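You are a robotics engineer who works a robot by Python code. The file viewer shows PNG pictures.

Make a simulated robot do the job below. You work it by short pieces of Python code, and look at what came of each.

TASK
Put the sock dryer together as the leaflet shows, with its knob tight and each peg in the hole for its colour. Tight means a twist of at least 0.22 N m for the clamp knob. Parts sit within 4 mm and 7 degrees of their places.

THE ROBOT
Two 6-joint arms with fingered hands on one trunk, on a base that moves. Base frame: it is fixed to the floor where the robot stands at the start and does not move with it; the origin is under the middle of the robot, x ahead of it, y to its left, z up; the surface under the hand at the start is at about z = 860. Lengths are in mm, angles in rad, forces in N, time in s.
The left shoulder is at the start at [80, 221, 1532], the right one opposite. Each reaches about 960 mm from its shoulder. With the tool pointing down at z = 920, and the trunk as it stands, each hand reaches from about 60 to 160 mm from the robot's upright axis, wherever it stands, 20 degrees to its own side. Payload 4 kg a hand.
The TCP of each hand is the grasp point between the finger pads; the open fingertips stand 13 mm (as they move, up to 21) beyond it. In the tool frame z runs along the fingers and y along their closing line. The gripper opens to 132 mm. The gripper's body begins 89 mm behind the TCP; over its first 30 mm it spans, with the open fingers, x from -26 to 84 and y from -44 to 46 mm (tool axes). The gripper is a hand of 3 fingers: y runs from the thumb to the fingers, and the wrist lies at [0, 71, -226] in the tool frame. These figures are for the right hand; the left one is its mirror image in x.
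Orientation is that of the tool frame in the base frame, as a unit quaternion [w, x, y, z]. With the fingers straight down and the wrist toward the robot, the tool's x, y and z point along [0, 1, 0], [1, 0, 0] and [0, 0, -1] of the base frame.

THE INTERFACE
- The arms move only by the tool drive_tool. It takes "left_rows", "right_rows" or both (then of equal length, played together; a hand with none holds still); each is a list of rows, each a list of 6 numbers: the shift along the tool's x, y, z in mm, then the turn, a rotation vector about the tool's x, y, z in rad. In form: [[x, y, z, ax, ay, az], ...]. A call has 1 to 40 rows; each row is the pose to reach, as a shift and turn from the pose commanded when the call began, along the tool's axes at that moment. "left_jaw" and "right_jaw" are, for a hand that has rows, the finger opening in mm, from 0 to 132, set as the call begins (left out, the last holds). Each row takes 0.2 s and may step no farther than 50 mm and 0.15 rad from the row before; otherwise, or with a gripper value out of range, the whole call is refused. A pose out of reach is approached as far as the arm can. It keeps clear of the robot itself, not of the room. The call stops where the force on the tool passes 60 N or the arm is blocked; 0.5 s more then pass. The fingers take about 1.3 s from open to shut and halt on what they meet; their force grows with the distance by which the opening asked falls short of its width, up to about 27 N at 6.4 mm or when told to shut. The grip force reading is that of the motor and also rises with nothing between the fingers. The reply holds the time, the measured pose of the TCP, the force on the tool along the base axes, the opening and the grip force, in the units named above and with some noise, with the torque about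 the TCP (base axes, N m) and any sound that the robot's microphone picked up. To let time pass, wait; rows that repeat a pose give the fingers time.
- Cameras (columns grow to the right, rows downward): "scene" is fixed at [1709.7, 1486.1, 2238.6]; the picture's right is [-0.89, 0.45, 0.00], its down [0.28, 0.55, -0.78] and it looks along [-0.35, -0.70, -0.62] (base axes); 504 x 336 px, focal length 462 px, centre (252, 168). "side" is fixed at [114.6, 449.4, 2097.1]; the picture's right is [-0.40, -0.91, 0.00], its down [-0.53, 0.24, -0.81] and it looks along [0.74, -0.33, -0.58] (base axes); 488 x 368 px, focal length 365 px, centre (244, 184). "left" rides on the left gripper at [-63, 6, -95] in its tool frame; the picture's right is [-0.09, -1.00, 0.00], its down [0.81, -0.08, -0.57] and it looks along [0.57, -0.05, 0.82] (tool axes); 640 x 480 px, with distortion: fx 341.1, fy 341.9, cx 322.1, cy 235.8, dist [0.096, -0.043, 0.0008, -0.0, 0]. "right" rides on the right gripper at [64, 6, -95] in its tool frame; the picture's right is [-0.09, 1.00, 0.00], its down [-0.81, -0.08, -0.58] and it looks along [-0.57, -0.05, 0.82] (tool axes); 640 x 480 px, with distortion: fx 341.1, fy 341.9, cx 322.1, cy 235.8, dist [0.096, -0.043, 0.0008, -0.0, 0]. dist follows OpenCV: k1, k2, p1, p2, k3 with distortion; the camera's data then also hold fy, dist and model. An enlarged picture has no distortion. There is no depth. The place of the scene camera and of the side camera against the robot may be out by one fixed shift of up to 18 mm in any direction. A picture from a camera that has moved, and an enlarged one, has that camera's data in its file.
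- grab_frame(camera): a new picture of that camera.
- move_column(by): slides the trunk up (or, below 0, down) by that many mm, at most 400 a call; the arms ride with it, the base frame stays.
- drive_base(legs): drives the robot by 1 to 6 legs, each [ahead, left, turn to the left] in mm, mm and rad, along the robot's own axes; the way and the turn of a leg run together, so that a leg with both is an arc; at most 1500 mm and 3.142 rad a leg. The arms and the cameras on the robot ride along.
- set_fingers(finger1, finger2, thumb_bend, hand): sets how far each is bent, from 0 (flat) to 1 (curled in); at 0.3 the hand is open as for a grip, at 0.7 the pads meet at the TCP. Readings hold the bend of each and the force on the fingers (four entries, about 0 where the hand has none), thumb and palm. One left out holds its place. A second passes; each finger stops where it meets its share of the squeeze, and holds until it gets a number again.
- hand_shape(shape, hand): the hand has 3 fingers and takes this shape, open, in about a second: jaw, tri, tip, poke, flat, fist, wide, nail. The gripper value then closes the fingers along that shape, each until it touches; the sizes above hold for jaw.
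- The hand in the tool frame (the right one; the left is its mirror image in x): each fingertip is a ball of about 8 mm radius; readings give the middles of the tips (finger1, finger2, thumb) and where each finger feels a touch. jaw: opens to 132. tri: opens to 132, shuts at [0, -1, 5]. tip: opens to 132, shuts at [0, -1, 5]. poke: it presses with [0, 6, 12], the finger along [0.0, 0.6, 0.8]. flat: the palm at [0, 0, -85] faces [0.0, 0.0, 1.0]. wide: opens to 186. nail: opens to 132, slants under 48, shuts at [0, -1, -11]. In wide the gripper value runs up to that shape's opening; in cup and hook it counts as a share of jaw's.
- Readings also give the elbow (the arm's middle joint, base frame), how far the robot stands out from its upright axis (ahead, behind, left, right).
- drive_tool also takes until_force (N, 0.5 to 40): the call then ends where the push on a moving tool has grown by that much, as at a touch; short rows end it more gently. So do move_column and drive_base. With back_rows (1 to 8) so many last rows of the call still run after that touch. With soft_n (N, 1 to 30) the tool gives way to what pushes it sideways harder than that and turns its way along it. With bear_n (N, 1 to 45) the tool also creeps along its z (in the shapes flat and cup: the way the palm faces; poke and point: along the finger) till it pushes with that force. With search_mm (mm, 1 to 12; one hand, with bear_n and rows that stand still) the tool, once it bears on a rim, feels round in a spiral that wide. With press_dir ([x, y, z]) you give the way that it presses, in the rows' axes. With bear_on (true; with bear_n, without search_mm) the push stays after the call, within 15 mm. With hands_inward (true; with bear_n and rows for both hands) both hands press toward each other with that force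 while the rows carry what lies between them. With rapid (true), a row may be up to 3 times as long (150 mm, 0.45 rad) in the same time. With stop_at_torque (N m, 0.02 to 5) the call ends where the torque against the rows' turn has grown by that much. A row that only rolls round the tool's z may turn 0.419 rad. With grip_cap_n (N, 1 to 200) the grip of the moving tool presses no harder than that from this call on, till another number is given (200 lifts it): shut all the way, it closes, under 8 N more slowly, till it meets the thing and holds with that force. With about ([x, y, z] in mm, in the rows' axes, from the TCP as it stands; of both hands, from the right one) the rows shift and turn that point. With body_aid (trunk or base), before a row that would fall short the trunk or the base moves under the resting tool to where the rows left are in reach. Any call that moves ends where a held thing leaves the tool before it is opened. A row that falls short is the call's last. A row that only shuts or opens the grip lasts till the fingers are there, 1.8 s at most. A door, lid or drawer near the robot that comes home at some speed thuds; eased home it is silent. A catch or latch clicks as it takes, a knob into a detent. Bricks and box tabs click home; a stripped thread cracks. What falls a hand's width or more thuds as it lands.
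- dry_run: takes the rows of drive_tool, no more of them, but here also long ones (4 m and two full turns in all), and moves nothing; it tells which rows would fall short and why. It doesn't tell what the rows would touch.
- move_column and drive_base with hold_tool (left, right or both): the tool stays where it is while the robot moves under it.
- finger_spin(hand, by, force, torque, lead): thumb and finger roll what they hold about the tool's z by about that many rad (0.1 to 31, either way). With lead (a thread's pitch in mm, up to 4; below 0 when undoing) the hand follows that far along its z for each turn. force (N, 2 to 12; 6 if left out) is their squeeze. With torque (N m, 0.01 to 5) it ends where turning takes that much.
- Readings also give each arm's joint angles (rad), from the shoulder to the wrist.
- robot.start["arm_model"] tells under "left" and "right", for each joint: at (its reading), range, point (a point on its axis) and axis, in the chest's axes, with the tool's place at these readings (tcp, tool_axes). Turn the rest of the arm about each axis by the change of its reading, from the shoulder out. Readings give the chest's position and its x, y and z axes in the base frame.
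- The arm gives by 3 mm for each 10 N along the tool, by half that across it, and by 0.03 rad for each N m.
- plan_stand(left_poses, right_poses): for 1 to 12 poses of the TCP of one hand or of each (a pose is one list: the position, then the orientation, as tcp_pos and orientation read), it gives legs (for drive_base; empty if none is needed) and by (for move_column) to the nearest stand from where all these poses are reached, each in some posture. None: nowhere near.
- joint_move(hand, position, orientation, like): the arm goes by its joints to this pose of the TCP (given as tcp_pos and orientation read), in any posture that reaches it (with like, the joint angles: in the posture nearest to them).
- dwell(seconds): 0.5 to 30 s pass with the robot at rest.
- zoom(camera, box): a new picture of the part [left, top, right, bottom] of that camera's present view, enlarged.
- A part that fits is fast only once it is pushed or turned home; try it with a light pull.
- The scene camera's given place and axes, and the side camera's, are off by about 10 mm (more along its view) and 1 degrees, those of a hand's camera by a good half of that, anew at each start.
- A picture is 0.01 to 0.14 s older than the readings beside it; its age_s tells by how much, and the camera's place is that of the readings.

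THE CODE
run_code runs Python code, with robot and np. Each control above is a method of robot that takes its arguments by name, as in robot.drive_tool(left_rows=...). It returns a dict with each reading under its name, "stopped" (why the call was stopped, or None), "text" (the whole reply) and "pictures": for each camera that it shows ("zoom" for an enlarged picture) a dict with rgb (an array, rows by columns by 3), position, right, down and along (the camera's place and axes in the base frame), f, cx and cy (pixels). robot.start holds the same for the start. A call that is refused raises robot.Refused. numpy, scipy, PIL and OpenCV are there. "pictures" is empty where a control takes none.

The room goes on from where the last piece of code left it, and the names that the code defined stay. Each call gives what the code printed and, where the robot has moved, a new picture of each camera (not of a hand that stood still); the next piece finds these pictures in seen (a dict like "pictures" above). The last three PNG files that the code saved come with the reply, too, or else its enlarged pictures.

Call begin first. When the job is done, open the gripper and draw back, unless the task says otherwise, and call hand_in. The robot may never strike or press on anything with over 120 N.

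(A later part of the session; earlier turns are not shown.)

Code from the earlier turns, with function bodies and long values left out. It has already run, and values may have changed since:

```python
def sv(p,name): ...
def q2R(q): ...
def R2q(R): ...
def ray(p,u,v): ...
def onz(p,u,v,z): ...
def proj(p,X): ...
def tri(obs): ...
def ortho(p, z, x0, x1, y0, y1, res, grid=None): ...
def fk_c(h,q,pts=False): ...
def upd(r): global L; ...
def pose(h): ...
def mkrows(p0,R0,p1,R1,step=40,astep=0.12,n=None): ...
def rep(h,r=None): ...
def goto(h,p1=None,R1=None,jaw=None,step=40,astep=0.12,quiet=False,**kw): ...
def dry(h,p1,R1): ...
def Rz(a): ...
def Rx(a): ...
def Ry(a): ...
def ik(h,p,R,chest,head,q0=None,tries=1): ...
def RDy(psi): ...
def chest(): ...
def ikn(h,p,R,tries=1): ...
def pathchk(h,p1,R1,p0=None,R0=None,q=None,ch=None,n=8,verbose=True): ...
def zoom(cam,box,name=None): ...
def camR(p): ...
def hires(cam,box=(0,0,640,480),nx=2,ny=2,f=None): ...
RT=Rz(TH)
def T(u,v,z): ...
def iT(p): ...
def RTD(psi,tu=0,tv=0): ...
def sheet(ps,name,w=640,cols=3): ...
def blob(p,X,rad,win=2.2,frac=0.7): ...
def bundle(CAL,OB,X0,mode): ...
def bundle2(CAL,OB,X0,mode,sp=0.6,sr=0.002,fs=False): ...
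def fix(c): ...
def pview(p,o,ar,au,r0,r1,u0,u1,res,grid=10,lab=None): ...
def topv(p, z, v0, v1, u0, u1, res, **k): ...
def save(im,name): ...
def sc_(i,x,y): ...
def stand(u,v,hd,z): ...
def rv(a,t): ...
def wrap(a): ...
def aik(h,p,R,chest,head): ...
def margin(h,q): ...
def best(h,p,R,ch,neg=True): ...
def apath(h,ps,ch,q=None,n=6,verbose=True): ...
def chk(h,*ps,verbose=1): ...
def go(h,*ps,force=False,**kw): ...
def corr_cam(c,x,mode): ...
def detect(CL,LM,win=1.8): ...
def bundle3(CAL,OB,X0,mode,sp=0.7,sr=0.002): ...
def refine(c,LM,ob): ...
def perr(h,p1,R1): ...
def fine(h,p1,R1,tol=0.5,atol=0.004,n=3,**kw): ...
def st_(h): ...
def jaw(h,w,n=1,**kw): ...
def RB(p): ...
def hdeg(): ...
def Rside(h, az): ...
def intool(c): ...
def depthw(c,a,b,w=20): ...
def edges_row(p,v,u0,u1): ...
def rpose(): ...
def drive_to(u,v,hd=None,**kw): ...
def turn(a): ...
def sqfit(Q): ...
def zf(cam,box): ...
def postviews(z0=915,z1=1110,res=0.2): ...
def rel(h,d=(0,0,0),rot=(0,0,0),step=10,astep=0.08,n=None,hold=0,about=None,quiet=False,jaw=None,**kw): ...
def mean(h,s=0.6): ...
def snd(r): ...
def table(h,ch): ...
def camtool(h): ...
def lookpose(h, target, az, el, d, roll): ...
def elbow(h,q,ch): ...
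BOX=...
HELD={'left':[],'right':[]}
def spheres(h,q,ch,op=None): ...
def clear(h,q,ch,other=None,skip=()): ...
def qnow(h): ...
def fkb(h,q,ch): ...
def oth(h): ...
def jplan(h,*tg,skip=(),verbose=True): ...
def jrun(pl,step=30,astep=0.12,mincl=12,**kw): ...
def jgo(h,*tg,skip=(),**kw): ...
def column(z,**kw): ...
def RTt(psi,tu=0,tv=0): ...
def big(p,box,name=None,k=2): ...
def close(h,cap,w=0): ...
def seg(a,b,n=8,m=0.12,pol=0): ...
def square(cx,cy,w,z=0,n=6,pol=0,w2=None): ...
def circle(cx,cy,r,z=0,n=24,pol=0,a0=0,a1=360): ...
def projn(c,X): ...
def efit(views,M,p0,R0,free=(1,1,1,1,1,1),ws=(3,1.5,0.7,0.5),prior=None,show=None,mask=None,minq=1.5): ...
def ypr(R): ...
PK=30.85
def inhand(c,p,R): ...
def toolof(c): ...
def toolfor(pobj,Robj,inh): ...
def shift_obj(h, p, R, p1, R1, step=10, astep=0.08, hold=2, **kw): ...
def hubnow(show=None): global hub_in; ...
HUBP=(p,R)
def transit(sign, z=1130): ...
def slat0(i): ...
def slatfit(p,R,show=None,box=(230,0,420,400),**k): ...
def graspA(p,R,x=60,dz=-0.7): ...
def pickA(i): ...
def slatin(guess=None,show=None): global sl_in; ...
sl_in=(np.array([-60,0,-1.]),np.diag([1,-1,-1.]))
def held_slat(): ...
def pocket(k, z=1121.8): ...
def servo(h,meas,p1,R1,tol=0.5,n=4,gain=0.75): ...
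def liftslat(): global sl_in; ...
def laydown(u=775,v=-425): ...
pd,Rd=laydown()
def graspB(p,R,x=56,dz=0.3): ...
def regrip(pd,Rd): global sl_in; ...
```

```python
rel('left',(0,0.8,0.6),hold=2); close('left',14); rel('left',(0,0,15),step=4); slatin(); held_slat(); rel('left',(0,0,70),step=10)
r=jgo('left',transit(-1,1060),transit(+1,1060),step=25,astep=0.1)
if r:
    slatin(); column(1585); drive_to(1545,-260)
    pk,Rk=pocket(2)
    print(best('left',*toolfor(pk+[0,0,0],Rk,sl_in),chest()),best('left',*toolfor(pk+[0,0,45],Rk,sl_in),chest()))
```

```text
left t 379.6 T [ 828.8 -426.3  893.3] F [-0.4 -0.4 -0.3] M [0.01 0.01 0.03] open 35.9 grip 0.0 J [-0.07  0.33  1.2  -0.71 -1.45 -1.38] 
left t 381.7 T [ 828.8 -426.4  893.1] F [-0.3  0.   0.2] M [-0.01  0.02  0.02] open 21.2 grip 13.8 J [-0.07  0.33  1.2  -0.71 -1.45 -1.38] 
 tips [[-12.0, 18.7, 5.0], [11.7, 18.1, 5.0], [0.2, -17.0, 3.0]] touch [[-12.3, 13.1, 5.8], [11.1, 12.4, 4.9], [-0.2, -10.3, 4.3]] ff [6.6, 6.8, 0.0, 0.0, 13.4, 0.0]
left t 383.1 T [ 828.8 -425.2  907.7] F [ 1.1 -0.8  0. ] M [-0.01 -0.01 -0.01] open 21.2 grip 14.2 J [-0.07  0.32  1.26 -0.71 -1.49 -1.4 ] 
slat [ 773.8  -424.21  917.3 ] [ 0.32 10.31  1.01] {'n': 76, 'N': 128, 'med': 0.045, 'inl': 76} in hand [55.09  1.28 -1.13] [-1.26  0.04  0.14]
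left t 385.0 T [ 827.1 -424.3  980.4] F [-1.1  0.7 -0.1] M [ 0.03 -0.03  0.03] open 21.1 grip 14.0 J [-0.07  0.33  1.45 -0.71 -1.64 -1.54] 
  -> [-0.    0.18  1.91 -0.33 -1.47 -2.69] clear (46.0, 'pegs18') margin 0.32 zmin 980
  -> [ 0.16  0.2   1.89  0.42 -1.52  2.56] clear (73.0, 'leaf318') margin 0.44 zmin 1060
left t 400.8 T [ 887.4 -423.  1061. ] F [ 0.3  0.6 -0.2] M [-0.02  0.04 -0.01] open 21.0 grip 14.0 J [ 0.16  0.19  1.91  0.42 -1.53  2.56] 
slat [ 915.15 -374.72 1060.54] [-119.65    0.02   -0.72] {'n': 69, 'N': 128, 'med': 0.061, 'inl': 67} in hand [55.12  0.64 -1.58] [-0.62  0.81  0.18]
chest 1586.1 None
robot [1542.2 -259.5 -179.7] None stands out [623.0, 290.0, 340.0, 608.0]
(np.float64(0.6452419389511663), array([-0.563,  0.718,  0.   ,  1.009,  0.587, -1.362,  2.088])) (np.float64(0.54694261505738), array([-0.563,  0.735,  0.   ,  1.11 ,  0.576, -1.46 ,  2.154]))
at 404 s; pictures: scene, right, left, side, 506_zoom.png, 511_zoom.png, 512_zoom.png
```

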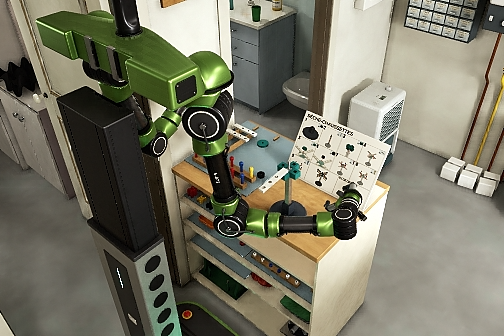

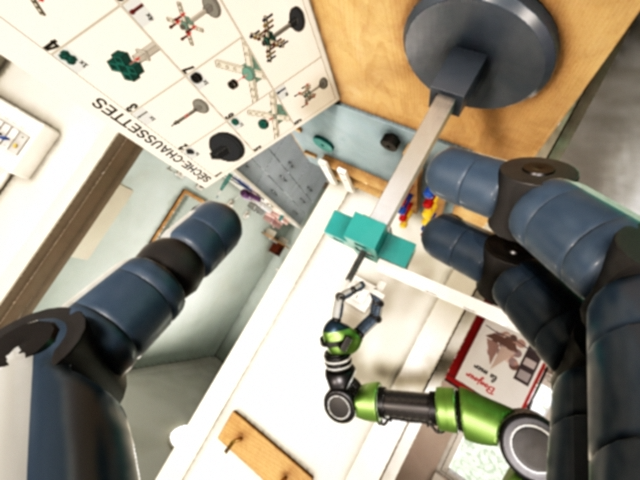

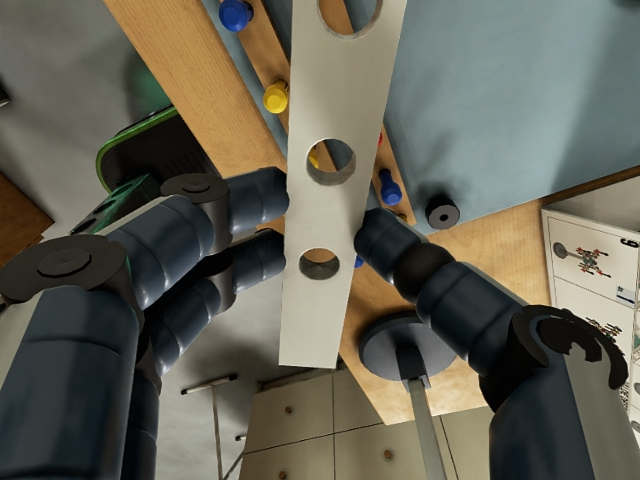

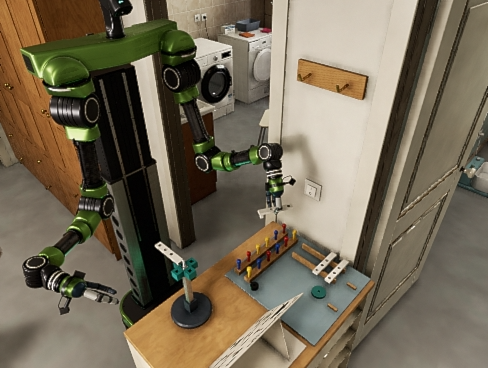

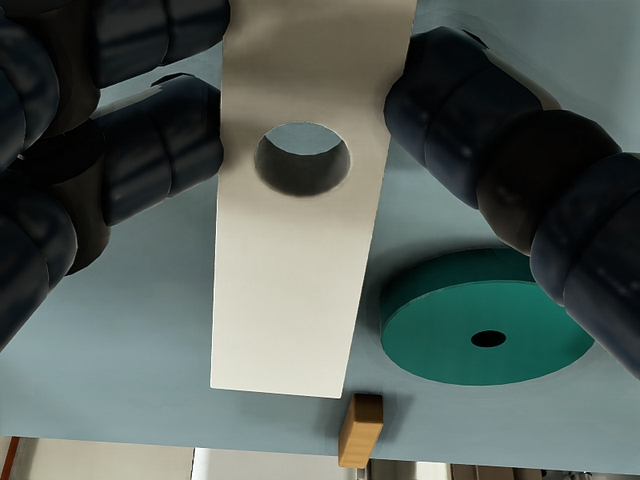

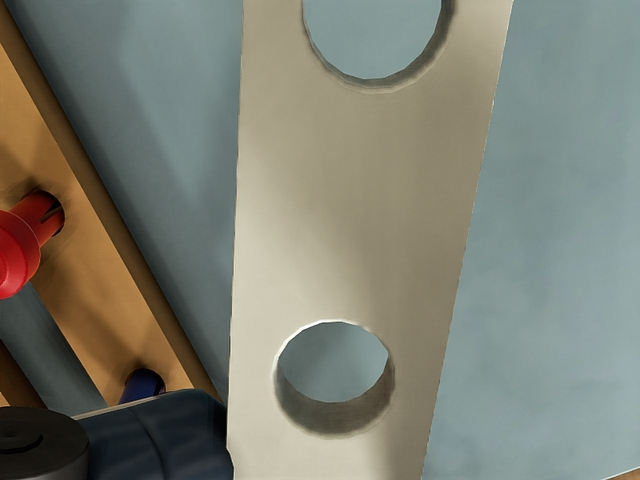

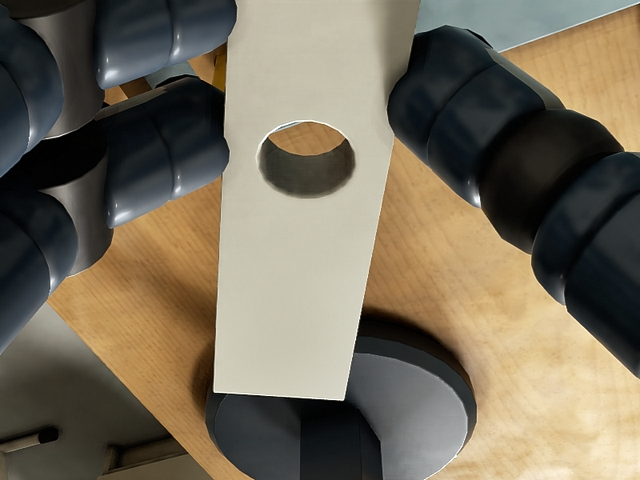

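```python
def hubfit(free_pockets,show=None,guess=None):
    global HUBP
    p,R=guess or HUBP; c=robot.grab_frame(camera='left')['pictures']['left']
    uv=proj(c,[p+R@np.array([x,y,0]) for x in (-42,42) for y in (-42,42)])
    box=[max(0,uv[:,0].min()-8),max(0,uv[:,1].min()-8),min(640,uv[:,0].max()+8),min(480,uv[:,1].max()+8)]
    G=zf('left',box); P=[(PK,0),(0,PK),(-PK,0),(0,-PK)]
    M=np.vstack([square(0,0,21.0,n=8,pol=1)]+[square(*P[k],12.8,n=8,pol=1) for k in free_pockets])
    cands=[]
    for du in (-4,0,4):
        for dv in (-4,0,4):
            a=efit(G,M,p+T(du,dv,0),R,ws=(2.5,1.2),free=(1,1,0,0,0,0)); cands.append((a[2]['inl'],-a[2]['med'],len(cands),a))
    p=max(cands)[3][0]
    p,R,q=efit(G,M,p,R,show=show,ws=(1.5,0.8,0.5,0.5),prior=(9,9,2,.08,.08,.08)); print('hub',iT(p).round(2),ypr(R),q); HUBP=(p,R); return G
pt=toolfor(T(1095,-130,1195),Rk,sl_in)
r=jgo('left',(pt[0]+T(-20,-150,0),pt[1]),pt,step=25)
upd(robot.dwell(seconds=0.6)); G=hubfit([1,2,3],'a.png',(T(1027,-82.5,1111.5),RT@Rz(-1)@Ry(2.5)))
```

```text
-> [-0.29  0.35  1.86  0.7  -1.89  2.17] clear (97.0, 'frame210') margin 0.11 zmin 1137
  -> [-0.59  0.45  1.69  0.57 -1.7   2.33] clear (36.0, 'stud2') margin 0.31 zmin 1193
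left t 409.1 T [1042.8 -131.3 1193. ] F [ 0.4  1.  -0.4] M [-0.   -0.01  0.01] open 21.0 grip 13.6 J [-0.59  0.44  1.72  0.56 -1.7   2.34] 
hub [1029.6   -82.69 1112.16] [-1.12  2.93 -0.13] {'n': 86, 'N': 128, 'med': 0.048, 'inl': 83}
at 410 s; pictures: scene, left, side, a.png
```

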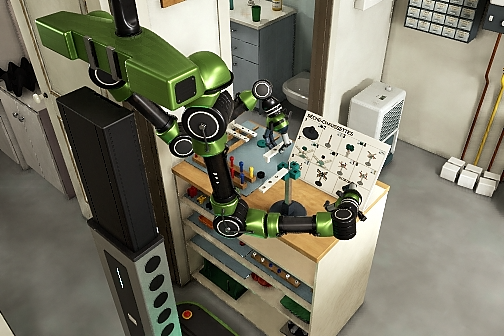

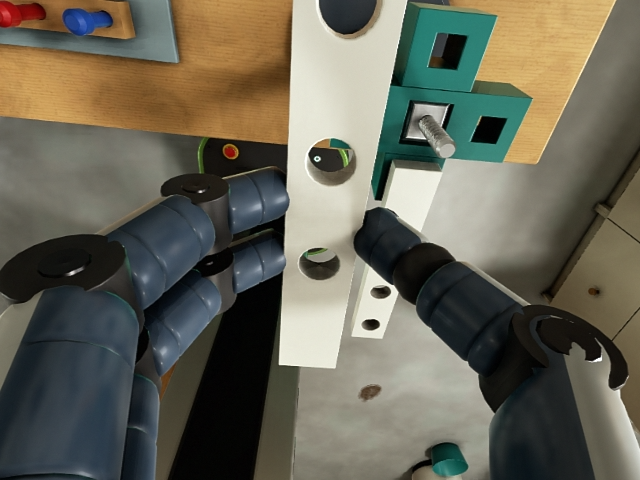

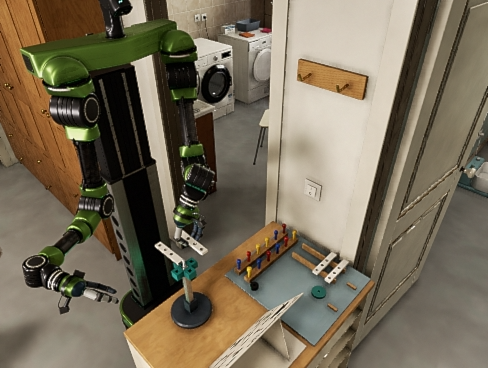

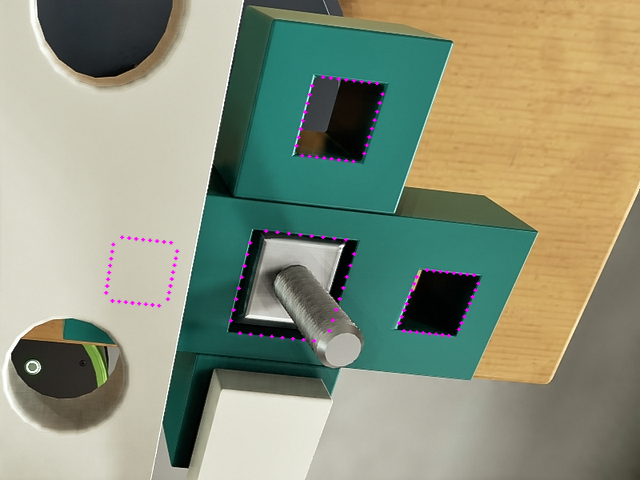

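```python
def pocket(k,h=0):
    R=HUBP[1]@Rz(90*k); return HUBP[0]+R@np.array([PK,0,10+h]),R
def insert_slat(k,side=None):
    pk,Rk=pocket(k)
    p,R=servo('left',slatin,pocket(k,27)[0],Rk,n=3); print('target',iT(pocket(k,27)[0]),ypr(Rk))
    if side is not None: sv(zf('right',side),'a.png')
    r=rel('left',iT(-Rk[:,2]*29),step=1.2,until_force=3); snd(r); p,R,G=slatin()
    print('height over seat',(p-pk)@Rk[:,2])
pk,Rk=pocket(2)
p1=toolfor(pocket(2,75)[0]+Rk[:,0]*5,Rk,sl_in); p2=toolfor(pocket(2,30)[0],Rk,sl_in)
r=go('left',p1,step=20); r=go('left',p2,step=10)
insert_slat(2,[300,190,420,310])
```

```text
left t 411.5 pos [902.3, 278.1, 1203.2] q [0.012, 0.984, 0.177, -0.032] F [-0.3, 0.0, -0.6] T [0.0, 0.0, -0.02] open 20.6 grip 14.2 J [-0.579, 0.721, 0.0, 1.264, 0.538, -1.538, 2.201]  
left t 413.1 pos [907.2, 279.5, 1158.1] q [0.011, 0.983, 0.181, -0.034] F [-0.6, 0.0, -0.7] T [0.0, 0.0, -0.01] open 20.6 grip 13.7 J [-0.585, 0.661, 0.0, 1.229, 0.539, -1.443, 2.161]  
slat [1002.51  -82.69 1152.69] [178.77   3.84  -0.3 ] {'n': 72, 'N': 128, 'med': 0.022, 'inl': 72} in hand [55.1   1.3  -0.91] [-0.79  0.24 -0.25]
left t 414.5 T [ 946.7  -81.3 1154.2] F [ 0.4 -0.7 -0.2] M [0.03 0.03 0.03] open 20.6 grip 14.2 J [-0.58  0.67  1.2   0.55 -1.44  2.16] 
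slat [1002.07  -83.67 1151.02] [178.81   2.9   -0.24] {'n': 74, 'N': 128, 'med': 0.021, 'inl': 74} in hand [55.08  1.29 -0.93] [-0.78  0.25 -0.24]
left t 416.0 T [ 944.6  -78.6 1153.7] F [ 0.5 -0.5 -0.8] M [0.   0.   0.04] open 20.6 grip 13.6 J [-0.58  0.68  1.19  0.55 -1.44  2.16] 
slat [1000.39  -81.67 1148.96] [178.74   2.95  -0.25] {'n': 74, 'N': 128, 'med': 0.026, 'inl': 74} in hand [55.09  1.29 -0.89] [-0.86  0.23 -0.24]
left t 417.5 T [ 944.2  -80.7 1156. ] F [-0.8  0.2  0.1] M [ 0.01 -0.01  0.  ] open 20.6 grip 13.9 J [-0.58  0.68  1.2   0.55 -1.44  2.16] 
slat [1000.12  -81.72 1151.78] [178.81   2.91  -0.26] {'n': 75, 'N': 128, 'med': 0.022, 'inl': 75} in hand [55.08  1.3  -0.92] [-0.87  0.25 -0.24]
target [1000.686  -82.17  1150.687] [178.88   2.93  -0.13]
left t 423.5 T [ 943.1  -79.9 1124.6] F [ 0.   0.5 -0.1] M [-0.01 -0.02 -0.01] open 20.6 grip 14.3 J [-0.58  0.67  1.12  0.56 -1.37  2.11] 
slat [ 998.68  -81.92 1122.06] [178.75   1.73  -0.09] {'n': 73, 'N': 128, 'med': 0.03, 'inl': 72} in hand [54.98  1.33 -2.02] [-0.73  1.4  -0.25]
height over seat -1.6877922543720671
at 423 s; pictures: scene, left, side, a.png
```

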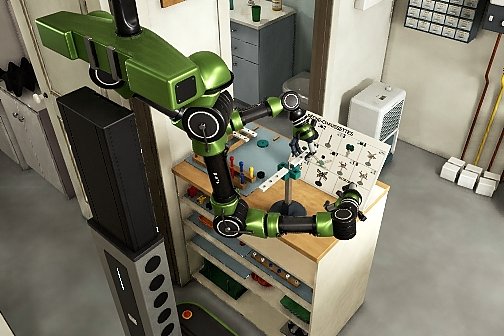

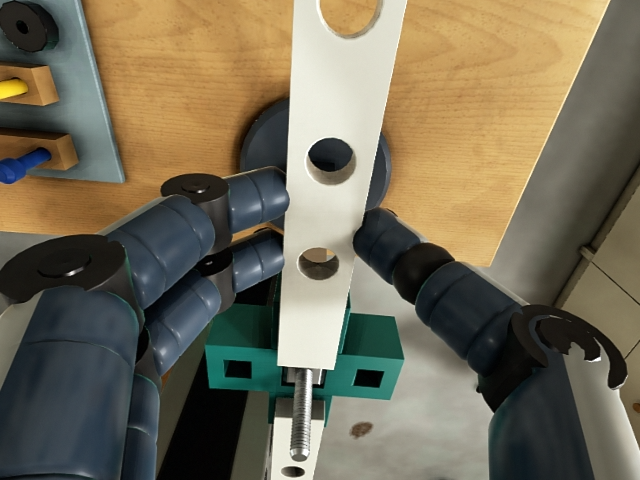

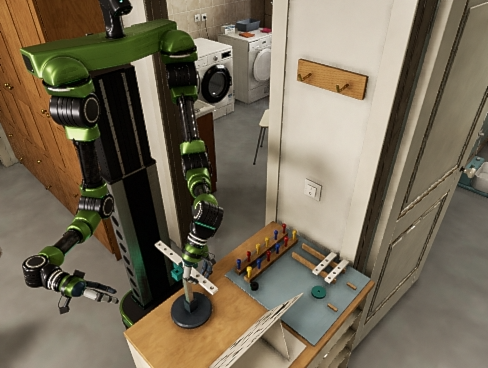

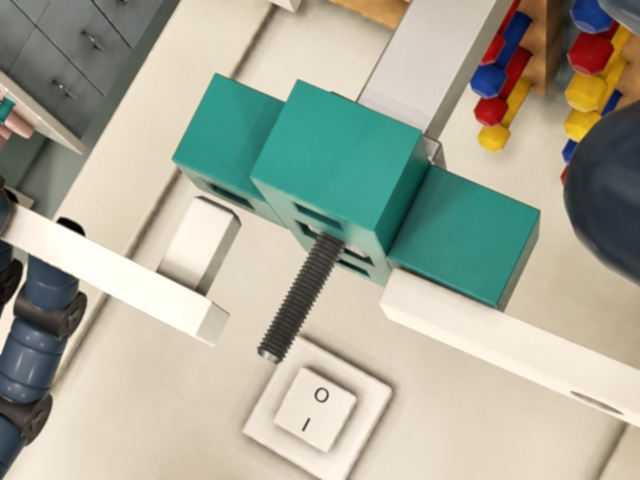

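```python
rel('left',(-1.5,0,-2),hold=1)
jaw('left',44); HELD['left']=[]
rel('left',(0,0,50),step=8); upd(robot.dwell(seconds=0.6))
sv(zf('right',[240,150,480,330]),'a.png')
BOX['S-u']=[860,1010,-98,-66,1095,1126]
r=jgo('left',(T(950,-200,1190),pose('left')[1]),transit(+1))
```

```text
left t 424.0 T [ 942.5  -81.  1123.4] F [ 0.2 -0.1  0.5] M [-0.01 -0.06 -0.01] open 20.3 grip 14.6 J [-0.58  0.67  1.11  0.56 -1.37  2.11] 
left t 425.1 T [ 942.6  -80.9 1123.2] F [-0.8 -0.  -0.3] M [ 0.05 -0.    0.01] open 43.5 grip 0.0 J [-0.58  0.67  1.11  0.56 -1.37  2.11] 
left t 427.1 T [ 942.7  -78.6 1173.3] F [ 0.3  0.5 -0.5] M [-0.01 -0.03  0.02] open 43.7 grip 0.0 J [-0.58  0.7   1.22  0.55 -1.48  2.18] 
  -> [-0.39  0.54  1.52  0.62 -1.7   2.12] clear (34.0, 'S-u0') margin 0.3 zmin 1173
  -> [ 0.16  0.19  1.88  0.42 -1.5   2.55] clear (80.0, 'hub2') margin 0.45 zmin 1130
left t 431.8 T [ 983.3 -513.6 1129.4] F [-0.7  0.6 -0.1] M [-0.03  0.01 -0.01] open 43.7 grip 0.0 J [ 0.16  0.18  1.89  0.42 -1.51  2.56]
at 432 s; pictures: scene, left, side, a.png
```

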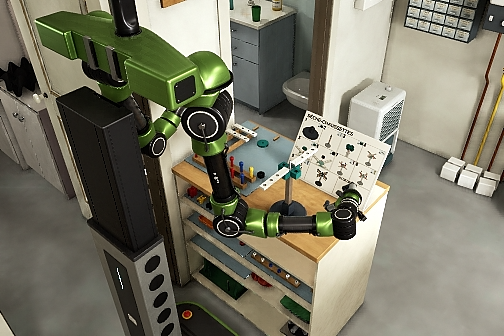

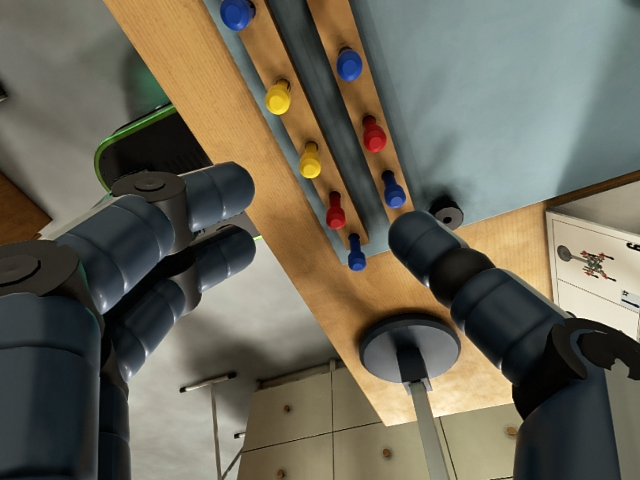

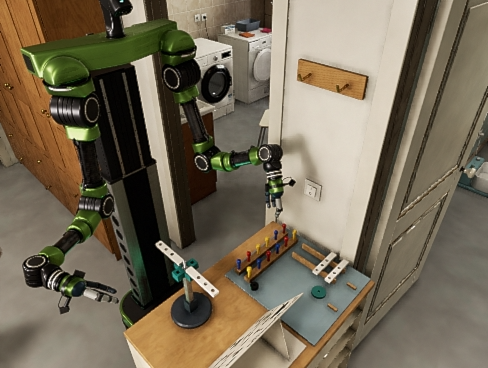

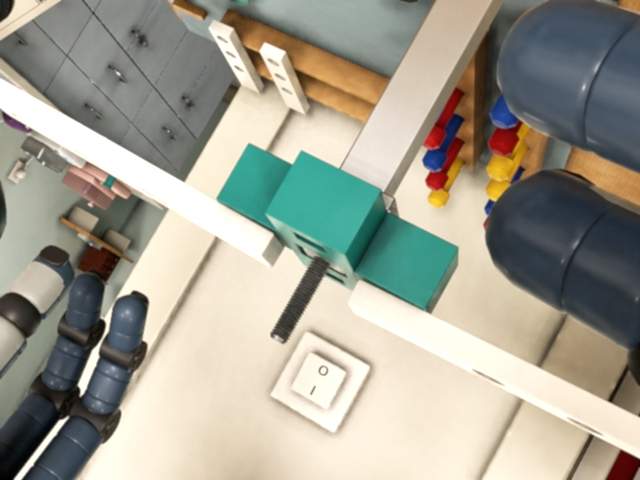

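```python
BOX['slats']=[690,785,-680,-530,870,908]; BOX['rails']=[685,915,-645,-555,870,896]
drive_to(1448,-170); column(1475)
ps=pickA(1)
```

```text
robot [1451.9 -169.6 -180. ] None stands out [625.0, 290.0, 344.0, 606.0]
chest 1477.2 None
  -> [ 0.34  0.53  1.29  0.24 -1.17  2.78] clear (46.0, 'wall8') margin 0.22 zmin 1000
left t 438.2 T [ 767.  -571.1  999.4] F [ 1.9  0.1 -0.4] M [ 0.02 -0.01  0.  ] open 36.7 grip 0.1 J [ 0.32  0.52  1.32  0.23 -1.18  2.79] 
left t 439.7 T [ 768.2 -605.   943.5] F [-0.4  0.3  0. ] M [0.04 0.03 0.  ] open 36.7 grip 0.0 J [ 0.38  0.54  1.13  0.29 -1.03  2.68] 
slat [ 768.85 -664.05  905.6 ] [89.56  0.    0.  ] {'n': 79, 'N': 128, 'med': 0.122, 'inl': 74}
cam tool vs reading [ 0.104  0.789 -1.528]
left t 442.2 T [ 769.1 -602.2  904.4] F [-0.5  0.4  0. ] M [-0.02 -0.01 -0.03] open 36.7 grip 0.0 J [ 0.38  0.55  1.    0.31 -0.92  2.65]
at 442 s; pictures: scene, right, left, side, a.png
```

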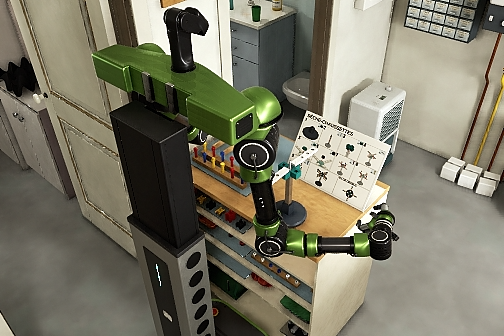

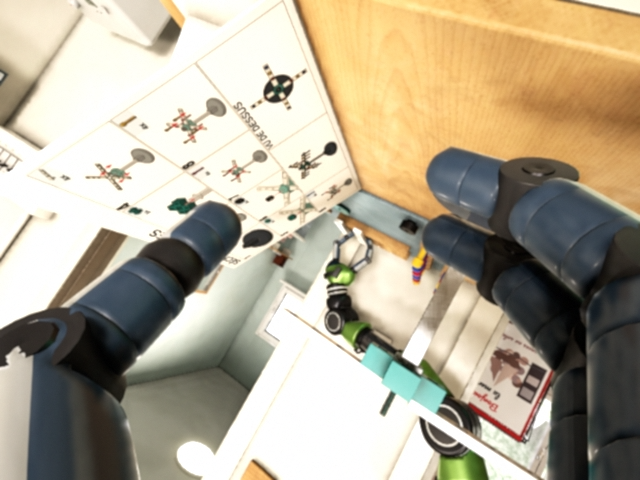

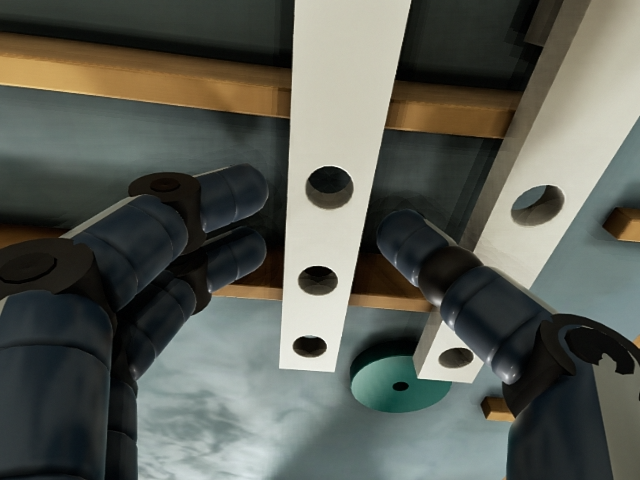

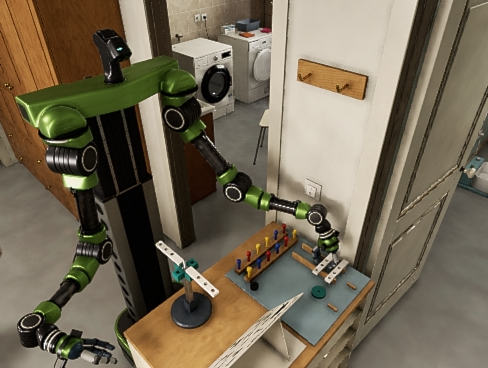

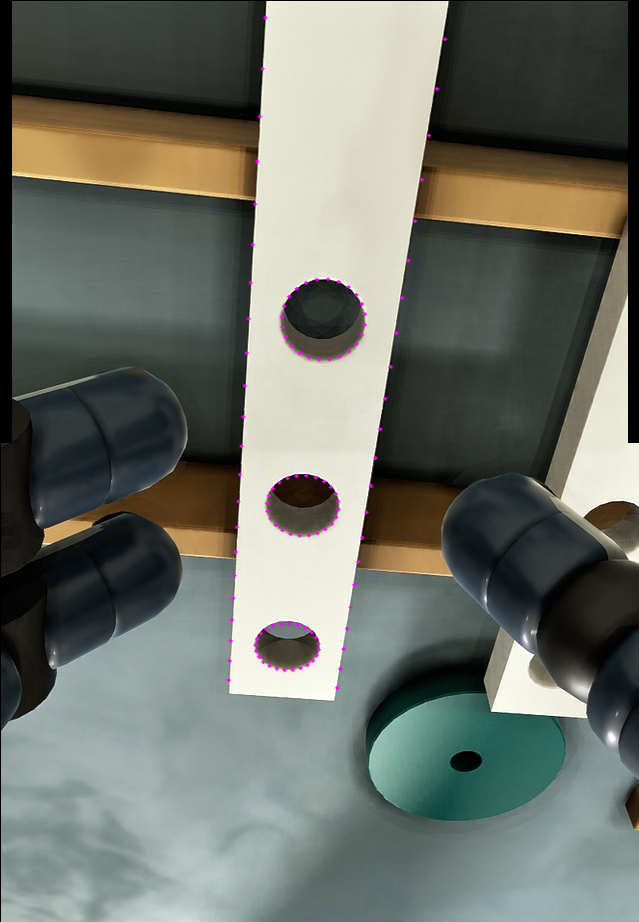

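```python
rel('left',(0,0,0.8),hold=2)
liftslat(); BOX['slats']=[690,725,-680,-530,870,908]
x=laydown()
if x: pd,Rd=x; x=regrip(pd,Rd)
```

```text
left t 442.8 T [ 769.2 -602.3  904.6] F [-0.5  0.2 -0.3] M [ 0.02 -0.02 -0.02] open 36.7 grip 0.0 J [ 0.38  0.55  1.    0.31 -0.92  2.65] 
left t 445.0 T [ 769.2 -602.3  904.6] F [-0.4 -0.3  0.1] M [-0.   -0.01  0.  ] open 20.7 grip 14.2 J [ 0.38  0.55  1.    0.31 -0.92  2.65] 
 tips [[-11.9, 17.3, 4.3], [12.1, 19.0, 4.6], [-0.1, -16.8, 3.0]] touch [[-10.7, 12.6, 5.3], [12.2, 13.6, 4.8], [-0.1, -11.1, 4.1]] ff [6.9, 6.2, 0.0, 0.0, 13.2, 0.0]
left t 446.2 T [ 769.  -602.4  919.9] F [ 0.2  0.  -0.4] M [-0.03 -0.02 -0.02] open 20.7 grip 14.3 J [ 0.38  0.55  1.04  0.3  -0.96  2.66] 
slat [ 769.55 -663.63  918.39] [89.02  2.36 -0.79] {'n': 89, 'N': 128, 'med': 0.048, 'inl': 86} in hand [-60.99   1.03  -1.2 ] [ 2.74 -0.45 -0.78]
left t 448.0 T [ 768.4 -577.2  970.9] F [ 0.5  0.1 -0.2] M [ 0.01  0.01 -0.02] open 20.7 grip 14.0 J [ 0.34  0.52  1.24  0.25 -1.11  2.76] 
slat [ 768.6  -638.25  969.44] [89.02  2.6  -0.89] {'n': 91, 'N': 128, 'med': 0.042, 'inl': 89} in hand [-60.97   1.02  -1.06] [ 3.03 -0.56 -0.74]
  -> [ 0.28  0.36  1.57  0.6  -1.55  2.18] clear (42.0, 'rails19') margin 0.45 zmin 971
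  -> [ 0.19  0.33  1.42  0.67 -1.67  1.43] clear (38.0, 'table18') margin 0.34 zmin 935
left t 451.4 T [ 835.7 -422.7  936.2] F [0.8 0.6 0.3] M [-0.03  0.    0.01] open 21.1 grip 14.6 J [ 0.18  0.32  1.45  0.67 -1.68  1.44] 
left t 452.8 T [ 832.9 -424.4  896.6] F [ 0.8  0.3 -0.2] M [-0.01 -0.04  0.03] open 21.1 grip 14.2 J [ 0.18  0.32  1.32  0.67 -1.59  1.37] 
slat [ 773.66 -425.46  907.03] [0.21 9.53 1.51] {'n': 94, 'N': 128, 'med': 0.028, 'inl': 93} in hand [-61.15   0.77  -0.68] [ 1.46 -1.23 -0.65]
left t 454.2 T [ 833.9 -424.6  899.2] F [ 0.2 -0.2 -0.7] M [-0.02  0.02 -0.01] open 20.2 grip 14.0 J [ 0.19  0.32  1.33  0.69 -1.59  1.35] 
slat [ 774.69 -425.21  909.17] [-0.33 10.12  1.64] {'n': 96, 'N': 128, 'med': 0.035, 'inl': 95} in hand [-61.11   0.03  -0.49] [ 0.6  -1.18 -0.78]
left t 456.8 T [ 835.1 -423.9  891.1] F [0.3 0.2 0. ] M [ 0.   -0.02 -0.01] open 20.2 grip 14.0 J [ 0.19  0.32  1.31  0.69 -1.58  1.34] 
slat [ 775.28 -424.22  901.82] [-0.36 10.27  1.74] {'n': 93, 'N': 128, 'med': 0.034, 'inl': 90} in hand [-61.12   0.02  -0.64] [ 0.48 -1.04 -0.79]
left t 458.0 T [ 835.5 -424.5  889.6] F [ 0.9 -0.5 -0.5] M [-0.   -0.01  0.02] open 39.2 grip 0.1 J [ 0.19  0.32  1.31  0.69 -1.58  1.34] 
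left t 459.8 T [ 840.1 -426.9  941.2] F [-0.5 -0.1  0.3] M [-0.01  0.01 -0.02] open 39.5 grip 0.0 J [ 0.2   0.31  1.47  0.69 -1.7   1.43] 
  -> [ 0.19  0.36  1.51  0.7  -1.77  1.49] clear (56.0, 'table0') margin 0.24 zmin 941
  -> [-0.07  0.35  1.52 -0.72 -1.71 -1.6 ] clear (79.0, 'leaf23') margin 0.3 zmin 981
left t 466.9 T [ 829.8 -425.   983.2] F [-0.9  0.5 -0.1] M [ 0.02 -0.02  0.02] open 37.1 grip 0.1 J [-0.08  0.34  1.54 -0.72 -1.72 -1.6 ] 
left t 468.2 T [ 838.4 -425.2  925.1] F [0.5 0.2 0.2] M [-0.01  0.03 -0.02] open 37.1 grip 0.1 J [-0.08  0.3   1.43 -0.71 -1.61 -1.5 ] 
slat [ 774.32 -425.58  901.56] [-0.08 10.68  0.11] {'n': 88, 'N': 128, 'med': 0.033, 'inl': 88}
cam tool vs reading [-1.501 -0.774 -2.059]
left t 470.7 T [ 828.4 -424.8  892.5] F [-0.2 -0.  -0.4] M [-0.02  0.01 -0.03] open 37.1 grip 0.1 J [-0.07  0.32  1.31 -0.71 -1.51 -1.44] 
slat [ 774.43 -424.7   901.62] [-0.19 10.78 -0.12] {'n': 78, 'N': 128, 'med': 0.032, 'inl': 77} in hand [55.05  1.18 -1.55] [0.14 0.07 0.27]
at 471 s; pictures: scene, left, side, a.png
```

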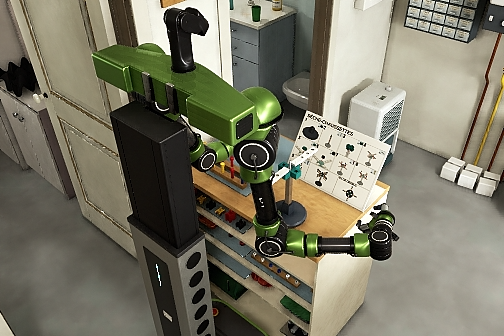

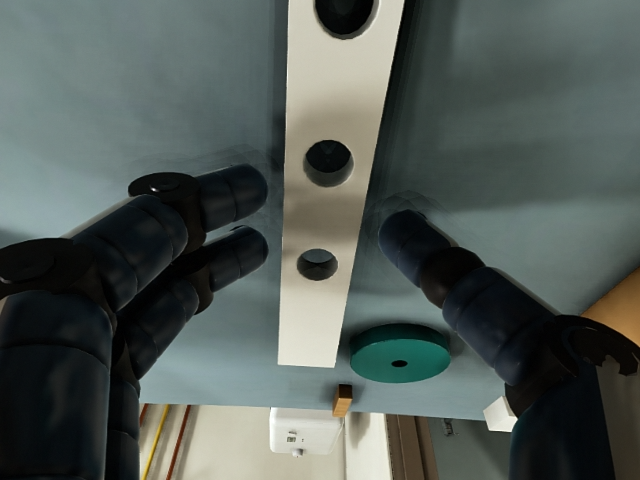

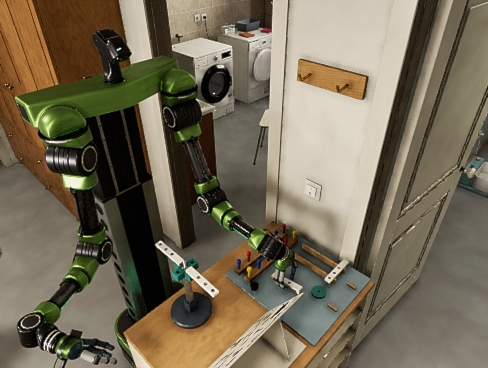

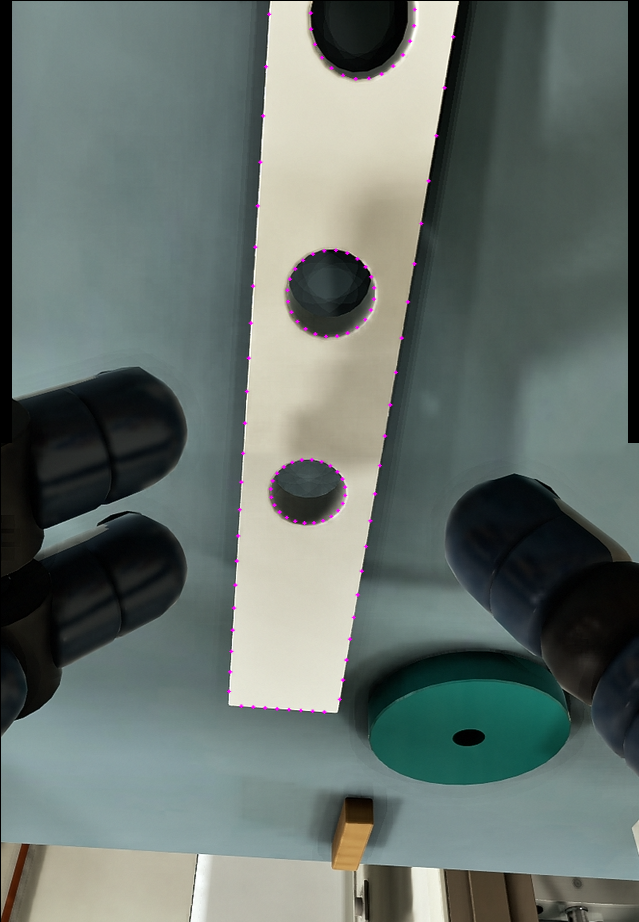

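```python
rel('left',(0,0.5,0.6),hold=2); close('left',14); rel('left',(0,0,15),step=4); slatin(); held_slat(); rel('left',(0,0,70),step=10)
r=jgo('left',transit(-1,1030),step=25,astep=0.1)
if r:
    column(1585); drive_to(1570,-265); slatin()
    Rk=RT@Rz(-91); pt=toolfor(T(1026-55,-15,1195),Rk,sl_in)
    r=jgo('left',(pt[0]+T(0,-200,0),pt[1]),pt,step=25)
    if r: upd(robot.dwell(seconds=0.6)); G=hubfit([1,3],'a.png',(T(1027,-82.5,1111.5),RT@Rz(-1)@Ry(1)))
```

```text
left t 471.4 T [ 830.3 -426.6  891.2] F [ 0.3 -0.2 -0.1] M [-0.03 -0.02  0.  ] open 37.1 grip 0.1 J [-0.08  0.32  1.31 -0.71 -1.51 -1.44] 
left t 473.6 T [ 830.3 -426.7  891.1] F [-0.1  0.3  0.5] M [ 0.02 -0.01  0.  ] open 21.8 grip 13.8 J [-0.08  0.32  1.31 -0.71 -1.51 -1.44] 
 tips [[-11.6, 16.8, 4.3], [11.9, 17.2, 5.4], [0.3, -19.2, 2.8]] touch [[-12.1, 10.8, 4.7], [11.0, 10.8, 5.3], [-0.5, -13.1, 3.4]] ff [5.8, 6.8, 0.0, 0.1, 12.4, 0.1]
left t 474.8 T [ 829.6 -424.8  907.6] F [-0.8  0.2 -1.5] M [-0.02 -0.02  0.  ] open 21.7 grip 14.2 J [-0.08  0.32  1.35 -0.71 -1.55 -1.46] 
slat [ 773.38 -425.94  916.51] [0.09 9.47 2.14] {'n': 80, 'N': 128, 'med': 0.045, 'inl': 75} in hand [55.73 -0.47 -0.43] [-2.19 -1.25  0.49]
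left t 476.7 T [ 830.3 -424.4  977.5] F [0.7 0.5 0. ] M [0.04 0.02 0.03] open 21.4 grip 14.1 J [-0.08  0.33  1.54 -0.72 -1.7  -1.6 ] 
  -> [-0.01  0.18  1.92 -0.34 -1.48 -2.68] clear (39.0, 'pegs18') margin 0.32 zmin 978
left t 479.5 T [ 891.5 -421.6 1029.8] F [ 0.8 -0.1  0.2] M [ 0.    0.01 -0.01] open 21.0 grip 13.9 J [-0.01  0.17  1.94 -0.33 -1.49 -2.68] 
chest 1581.5 None
robot [1565.8 -269.2 -179.4] None stands out [621.0, 290.0, 328.0, 608.0]
slat [ 977.66 -471.84 1135.32] [-58.18  -0.17   0.81] {'n': 79, 'N': 128, 'med': 0.069, 'inl': 77} in hand [55.74 -1.42 -0.38] [-0.58 -1.02  0.89]
  -> [-0.44  0.44  1.73 -0.23 -1.52 -2.8 ] clear (96.0, 'hub19') margin 0.2 zmin 1137
  -> [-0.74  0.73  1.23 -0.41 -1.4  -2.48] clear (32.0, 'S-u19') margin 0.52 zmin 1190
left t 488.3 T [ 972.9  -72.7 1194.9] F [-0.6 -0.6 -0.2] M [-0.01 -0.02 -0.01] open 21.5 grip 13.6 J [-0.74  0.71  1.27 -0.42 -1.42 -2.49] 
hub [1023.96  -81.27 1112.05] [-1.05  0.04 -1.06] {'n': 76, 'N': 96, 'med': 0.048, 'inl': 75}
at 489 s; pictures: scene, right, left, side, a.png
```

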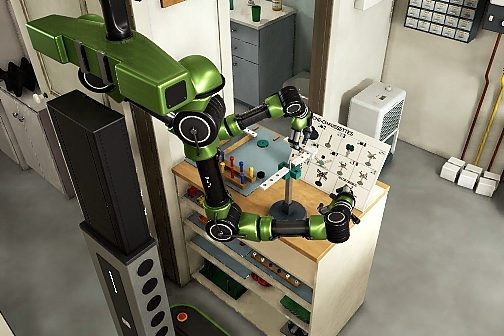

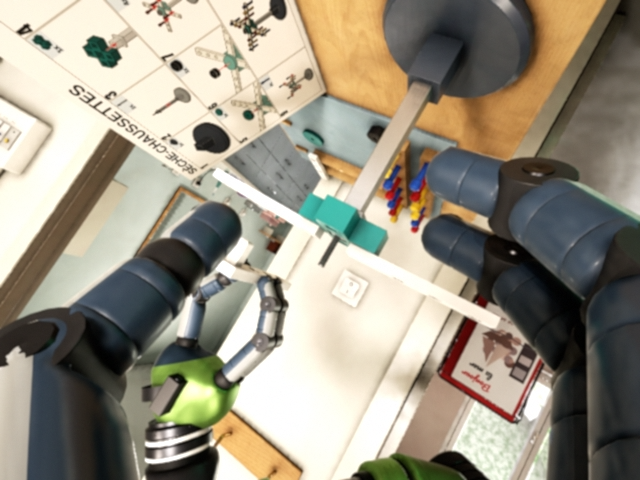

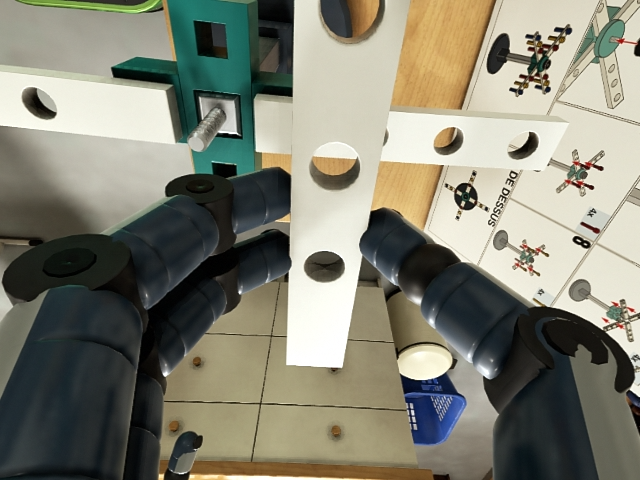

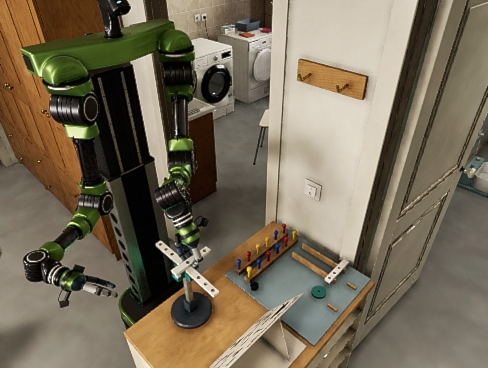

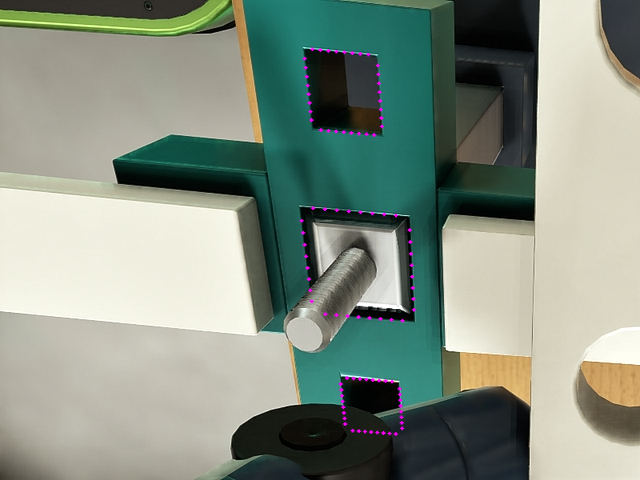

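```python
HUBP=(HUBP[0],RT@Rz(-1.05)@Rx(0.3))
pk,Rk=pocket(3)
p1=toolfor(pocket(3,72)[0]+Rk[:,0]*5,Rk,sl_in); p2=toolfor(pocket(3,30)[0],Rk,sl_in)
r=go('left',p1,step=20); r=go('left',p2,step=10)
insert_slat(3,[290,190,410,310])
```

```text
left t 491.3 pos [1015.0, 220.6, 1191.0] q [-0.005, 0.574, 0.818, 0.013] F [0.2, -0.4, 0.2] T [-0.02, 0.02, 0.03] open 21.5 grip 14.1 J [-0.66, 0.44, 0.0, 1.728, -0.36, -1.571, -2.628]  
left t 492.8 pos [1008.5, 227.1, 1150.3] q [-0.007, 0.57, 0.821, 0.012] F [-0.4, -0.3, -0.5] T [-0.06, -0.02, -0.01] open 21.5 grip 13.8 J [-0.672, 0.41, 0.0, 1.644, -0.372, -1.468, -2.569]  
slat [1020.12 -111.87 1150.14] [-90.17   0.14  -0.72] {'n': 70, 'N': 128, 'med': 0.051, 'inl': 68} in hand [55.7  -2.17 -1.02] [-0.49 -0.33  1.37]
left t 494.2 T [1022.6 -167.2 1150.2] F [ 0.9  0.2 -0.8] M [ 0.    0.   -0.02] open 21.5 grip 13.9 J [-0.68  0.4   1.65 -0.38 -1.47 -2.58] 
slat [1022.13 -111.47 1150.35] [-90.71   0.09  -0.63] {'n': 75, 'N': 128, 'med': 0.043, 'inl': 71} in hand [55.73 -2.17 -1.  ] [-0.57 -0.34  1.38]
left t 495.7 T [1026.1 -169.1 1148.8] F [-0.1 -0.4 -0.7] M [ 0.01 -0.01  0.01] open 20.8 grip 14.2 J [-0.68  0.4   1.66 -0.37 -1.47 -2.59] 
slat [1024.9  -112.89 1149.73] [-90.87   0.34  -1.62] {'n': 74, 'N': 128, 'med': 0.036, 'inl': 74} in hand [55.75 -2.32 -1.82] [-0.99  0.68  1.57]
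left t 497.2 T [1023.8 -166.4 1150. ] F [ 0.3  0.7 -0.7] M [ 0.01 -0.01  0.  ] open 20.8 grip 13.9 J [-0.68  0.42  1.64 -0.38 -1.48 -2.59] 
slat [1023.4  -110.4  1150.14] [-91.07   0.13  -0.4 ] {'n': 76, 'N': 128, 'med': 0.036, 'inl': 73} in hand [55.74 -2.31 -1.82] [-1.05  0.65  1.56]
target [1023.395 -112.309 1148.888] [-91.05  -0.01  -0.3 ]
left t 503.1 T [1023.6 -167.9 1120.9] F [ 0.1 -0.5  0.4] M [-0.01 -0.04 -0.02] open 20.8 grip 14.1 J [-0.68  0.39  1.58 -0.39 -1.41 -2.56] 
slat [1023.28 -111.09 1120.69] [-91.18  -0.12  -0.59] {'n': 78, 'N': 128, 'med': 0.049, 'inl': 75} in hand [55.69 -2.27 -1.97] [-0.8   0.83  1.48]
height over seat -1.202712024499345
at 503 s; pictures: scene, left, side, a.png
```

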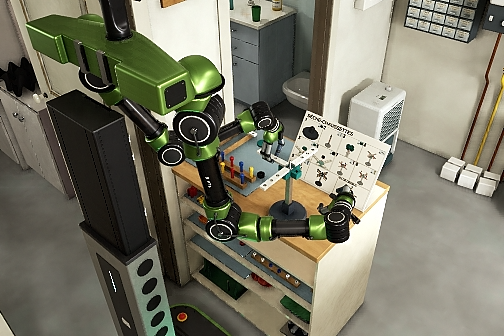

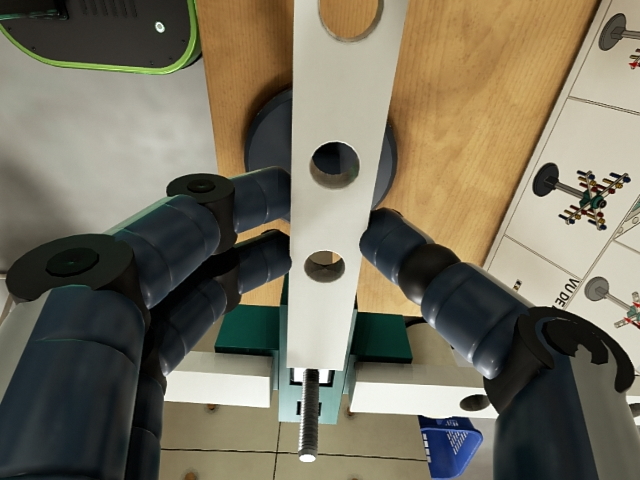

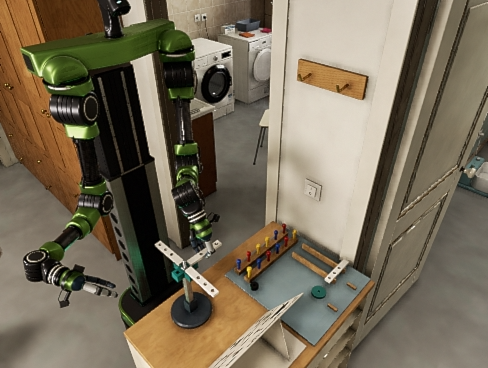

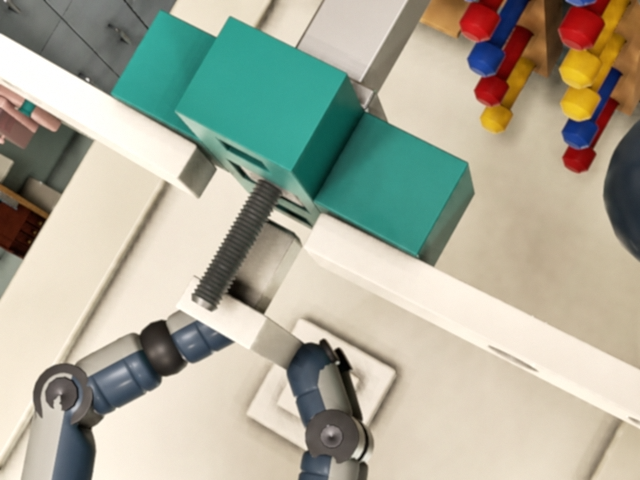

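```python
rel('left',(0,-1.5,-1.5),hold=1)
jaw('left',44); HELD['left']=[]
rel('left',(0,0,55),step=8); upd(robot.dwell(seconds=0.6))
sv(zf('right',[200,150,480,350]),'b.png')
BOX['S-v']=[1006,1040,-250,-96,1095,1126]
r=jgo('left',(T(1024,-330,1190),RTD(15)),transit(-1,1150),transit(+1))
if r:
    drive_to(1445,-165); column(1430)
    ps=pickA(0)
```

```text
left t 504.0 T [1022.8 -168.3 1119.2] F [ 0.1 -0.2  0.2] M [ 0.03 -0.    0.  ] open 20.8 grip 13.8 J [-0.68  0.39  1.59 -0.39 -1.4  -2.56] 
left t 505.3 T [1023.  -168.4 1118.8] F [ 0.5 -0.1 -0.4] M [0.01 0.02 0.03] open 43.1 grip 0.1 J [-0.68  0.39  1.59 -0.39 -1.4  -2.56] 
left t 507.2 T [1023.3 -169.4 1173.9] F [-0.8 -0.3 -0.5] M [-0.02  0.04  0.03] open 43.6 grip 0.0 J [-0.68  0.44  1.68 -0.38 -1.53 -2.62] 
  -> [-0.42  0.29  1.95 -0.41 -1.65 -2.63] clear (36.0, 'S-v0') margin 0.35 zmin 1173
  -> [ 0.    0.2   1.94 -0.33 -1.52 -2.71] clear (76.0, 'S-v0') margin 0.29 zmin 1150
  -> [ 0.17  0.2   1.88  0.42 -1.51  2.55] clear (40.0, 'switch3') margin 0.45 zmin 1130
left t 524.3 T [1008.2 -526.3 1132.6] F [ 0.5 -0.3 -0.1] M [ 0.02 -0.03 -0.02] open 43.6 grip 0.0 J [ 0.17  0.19  1.91  0.42 -1.52  2.55] 
robot [1446.8 -162.5 -179.7] None stands out [625.0, 290.0, 346.0, 606.0]
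chest 1433.3 None
  -> [ 0.31  0.73  1.07  0.22 -1.15  2.8 ] clear (35.0, 'frame8') margin 0.2 zmin 978
left t 531.1 T [ 710.7 -572.5  998.9] F [-0.8  0.4  0.7] M [ 0.02 -0.01 -0.01] open 35.2 grip 0.1 J [ 0.31  0.71  1.12  0.22 -1.18  2.81] 
left t 532.6 T [ 706.  -601.7  944.8] F [-0.1 -0.8  1.1] M [-0.01 -0.02 -0.02] open 35.2 grip 0.1 J [ 0.35  0.75  0.9   0.27 -0.99  2.71] 
slat [ 708.7  -663.68  905.61] [89.72  0.    0.  ] {'n': 83, 'N': 128, 'med': 0.108, 'inl': 78}
cam tool vs reading [-1.044  0.788 -2.108]
left t 536.1 T [ 710.4 -605.4  903.2] F [ 0.4  0.5 -0.2] M [-0.02 -0.01  0.01] open 35.2 grip 0.2 J [ 0.36  0.75  0.78  0.31 -0.88  2.66]
at 536 s; pictures: scene, right, left, side, b.png, a.png
```

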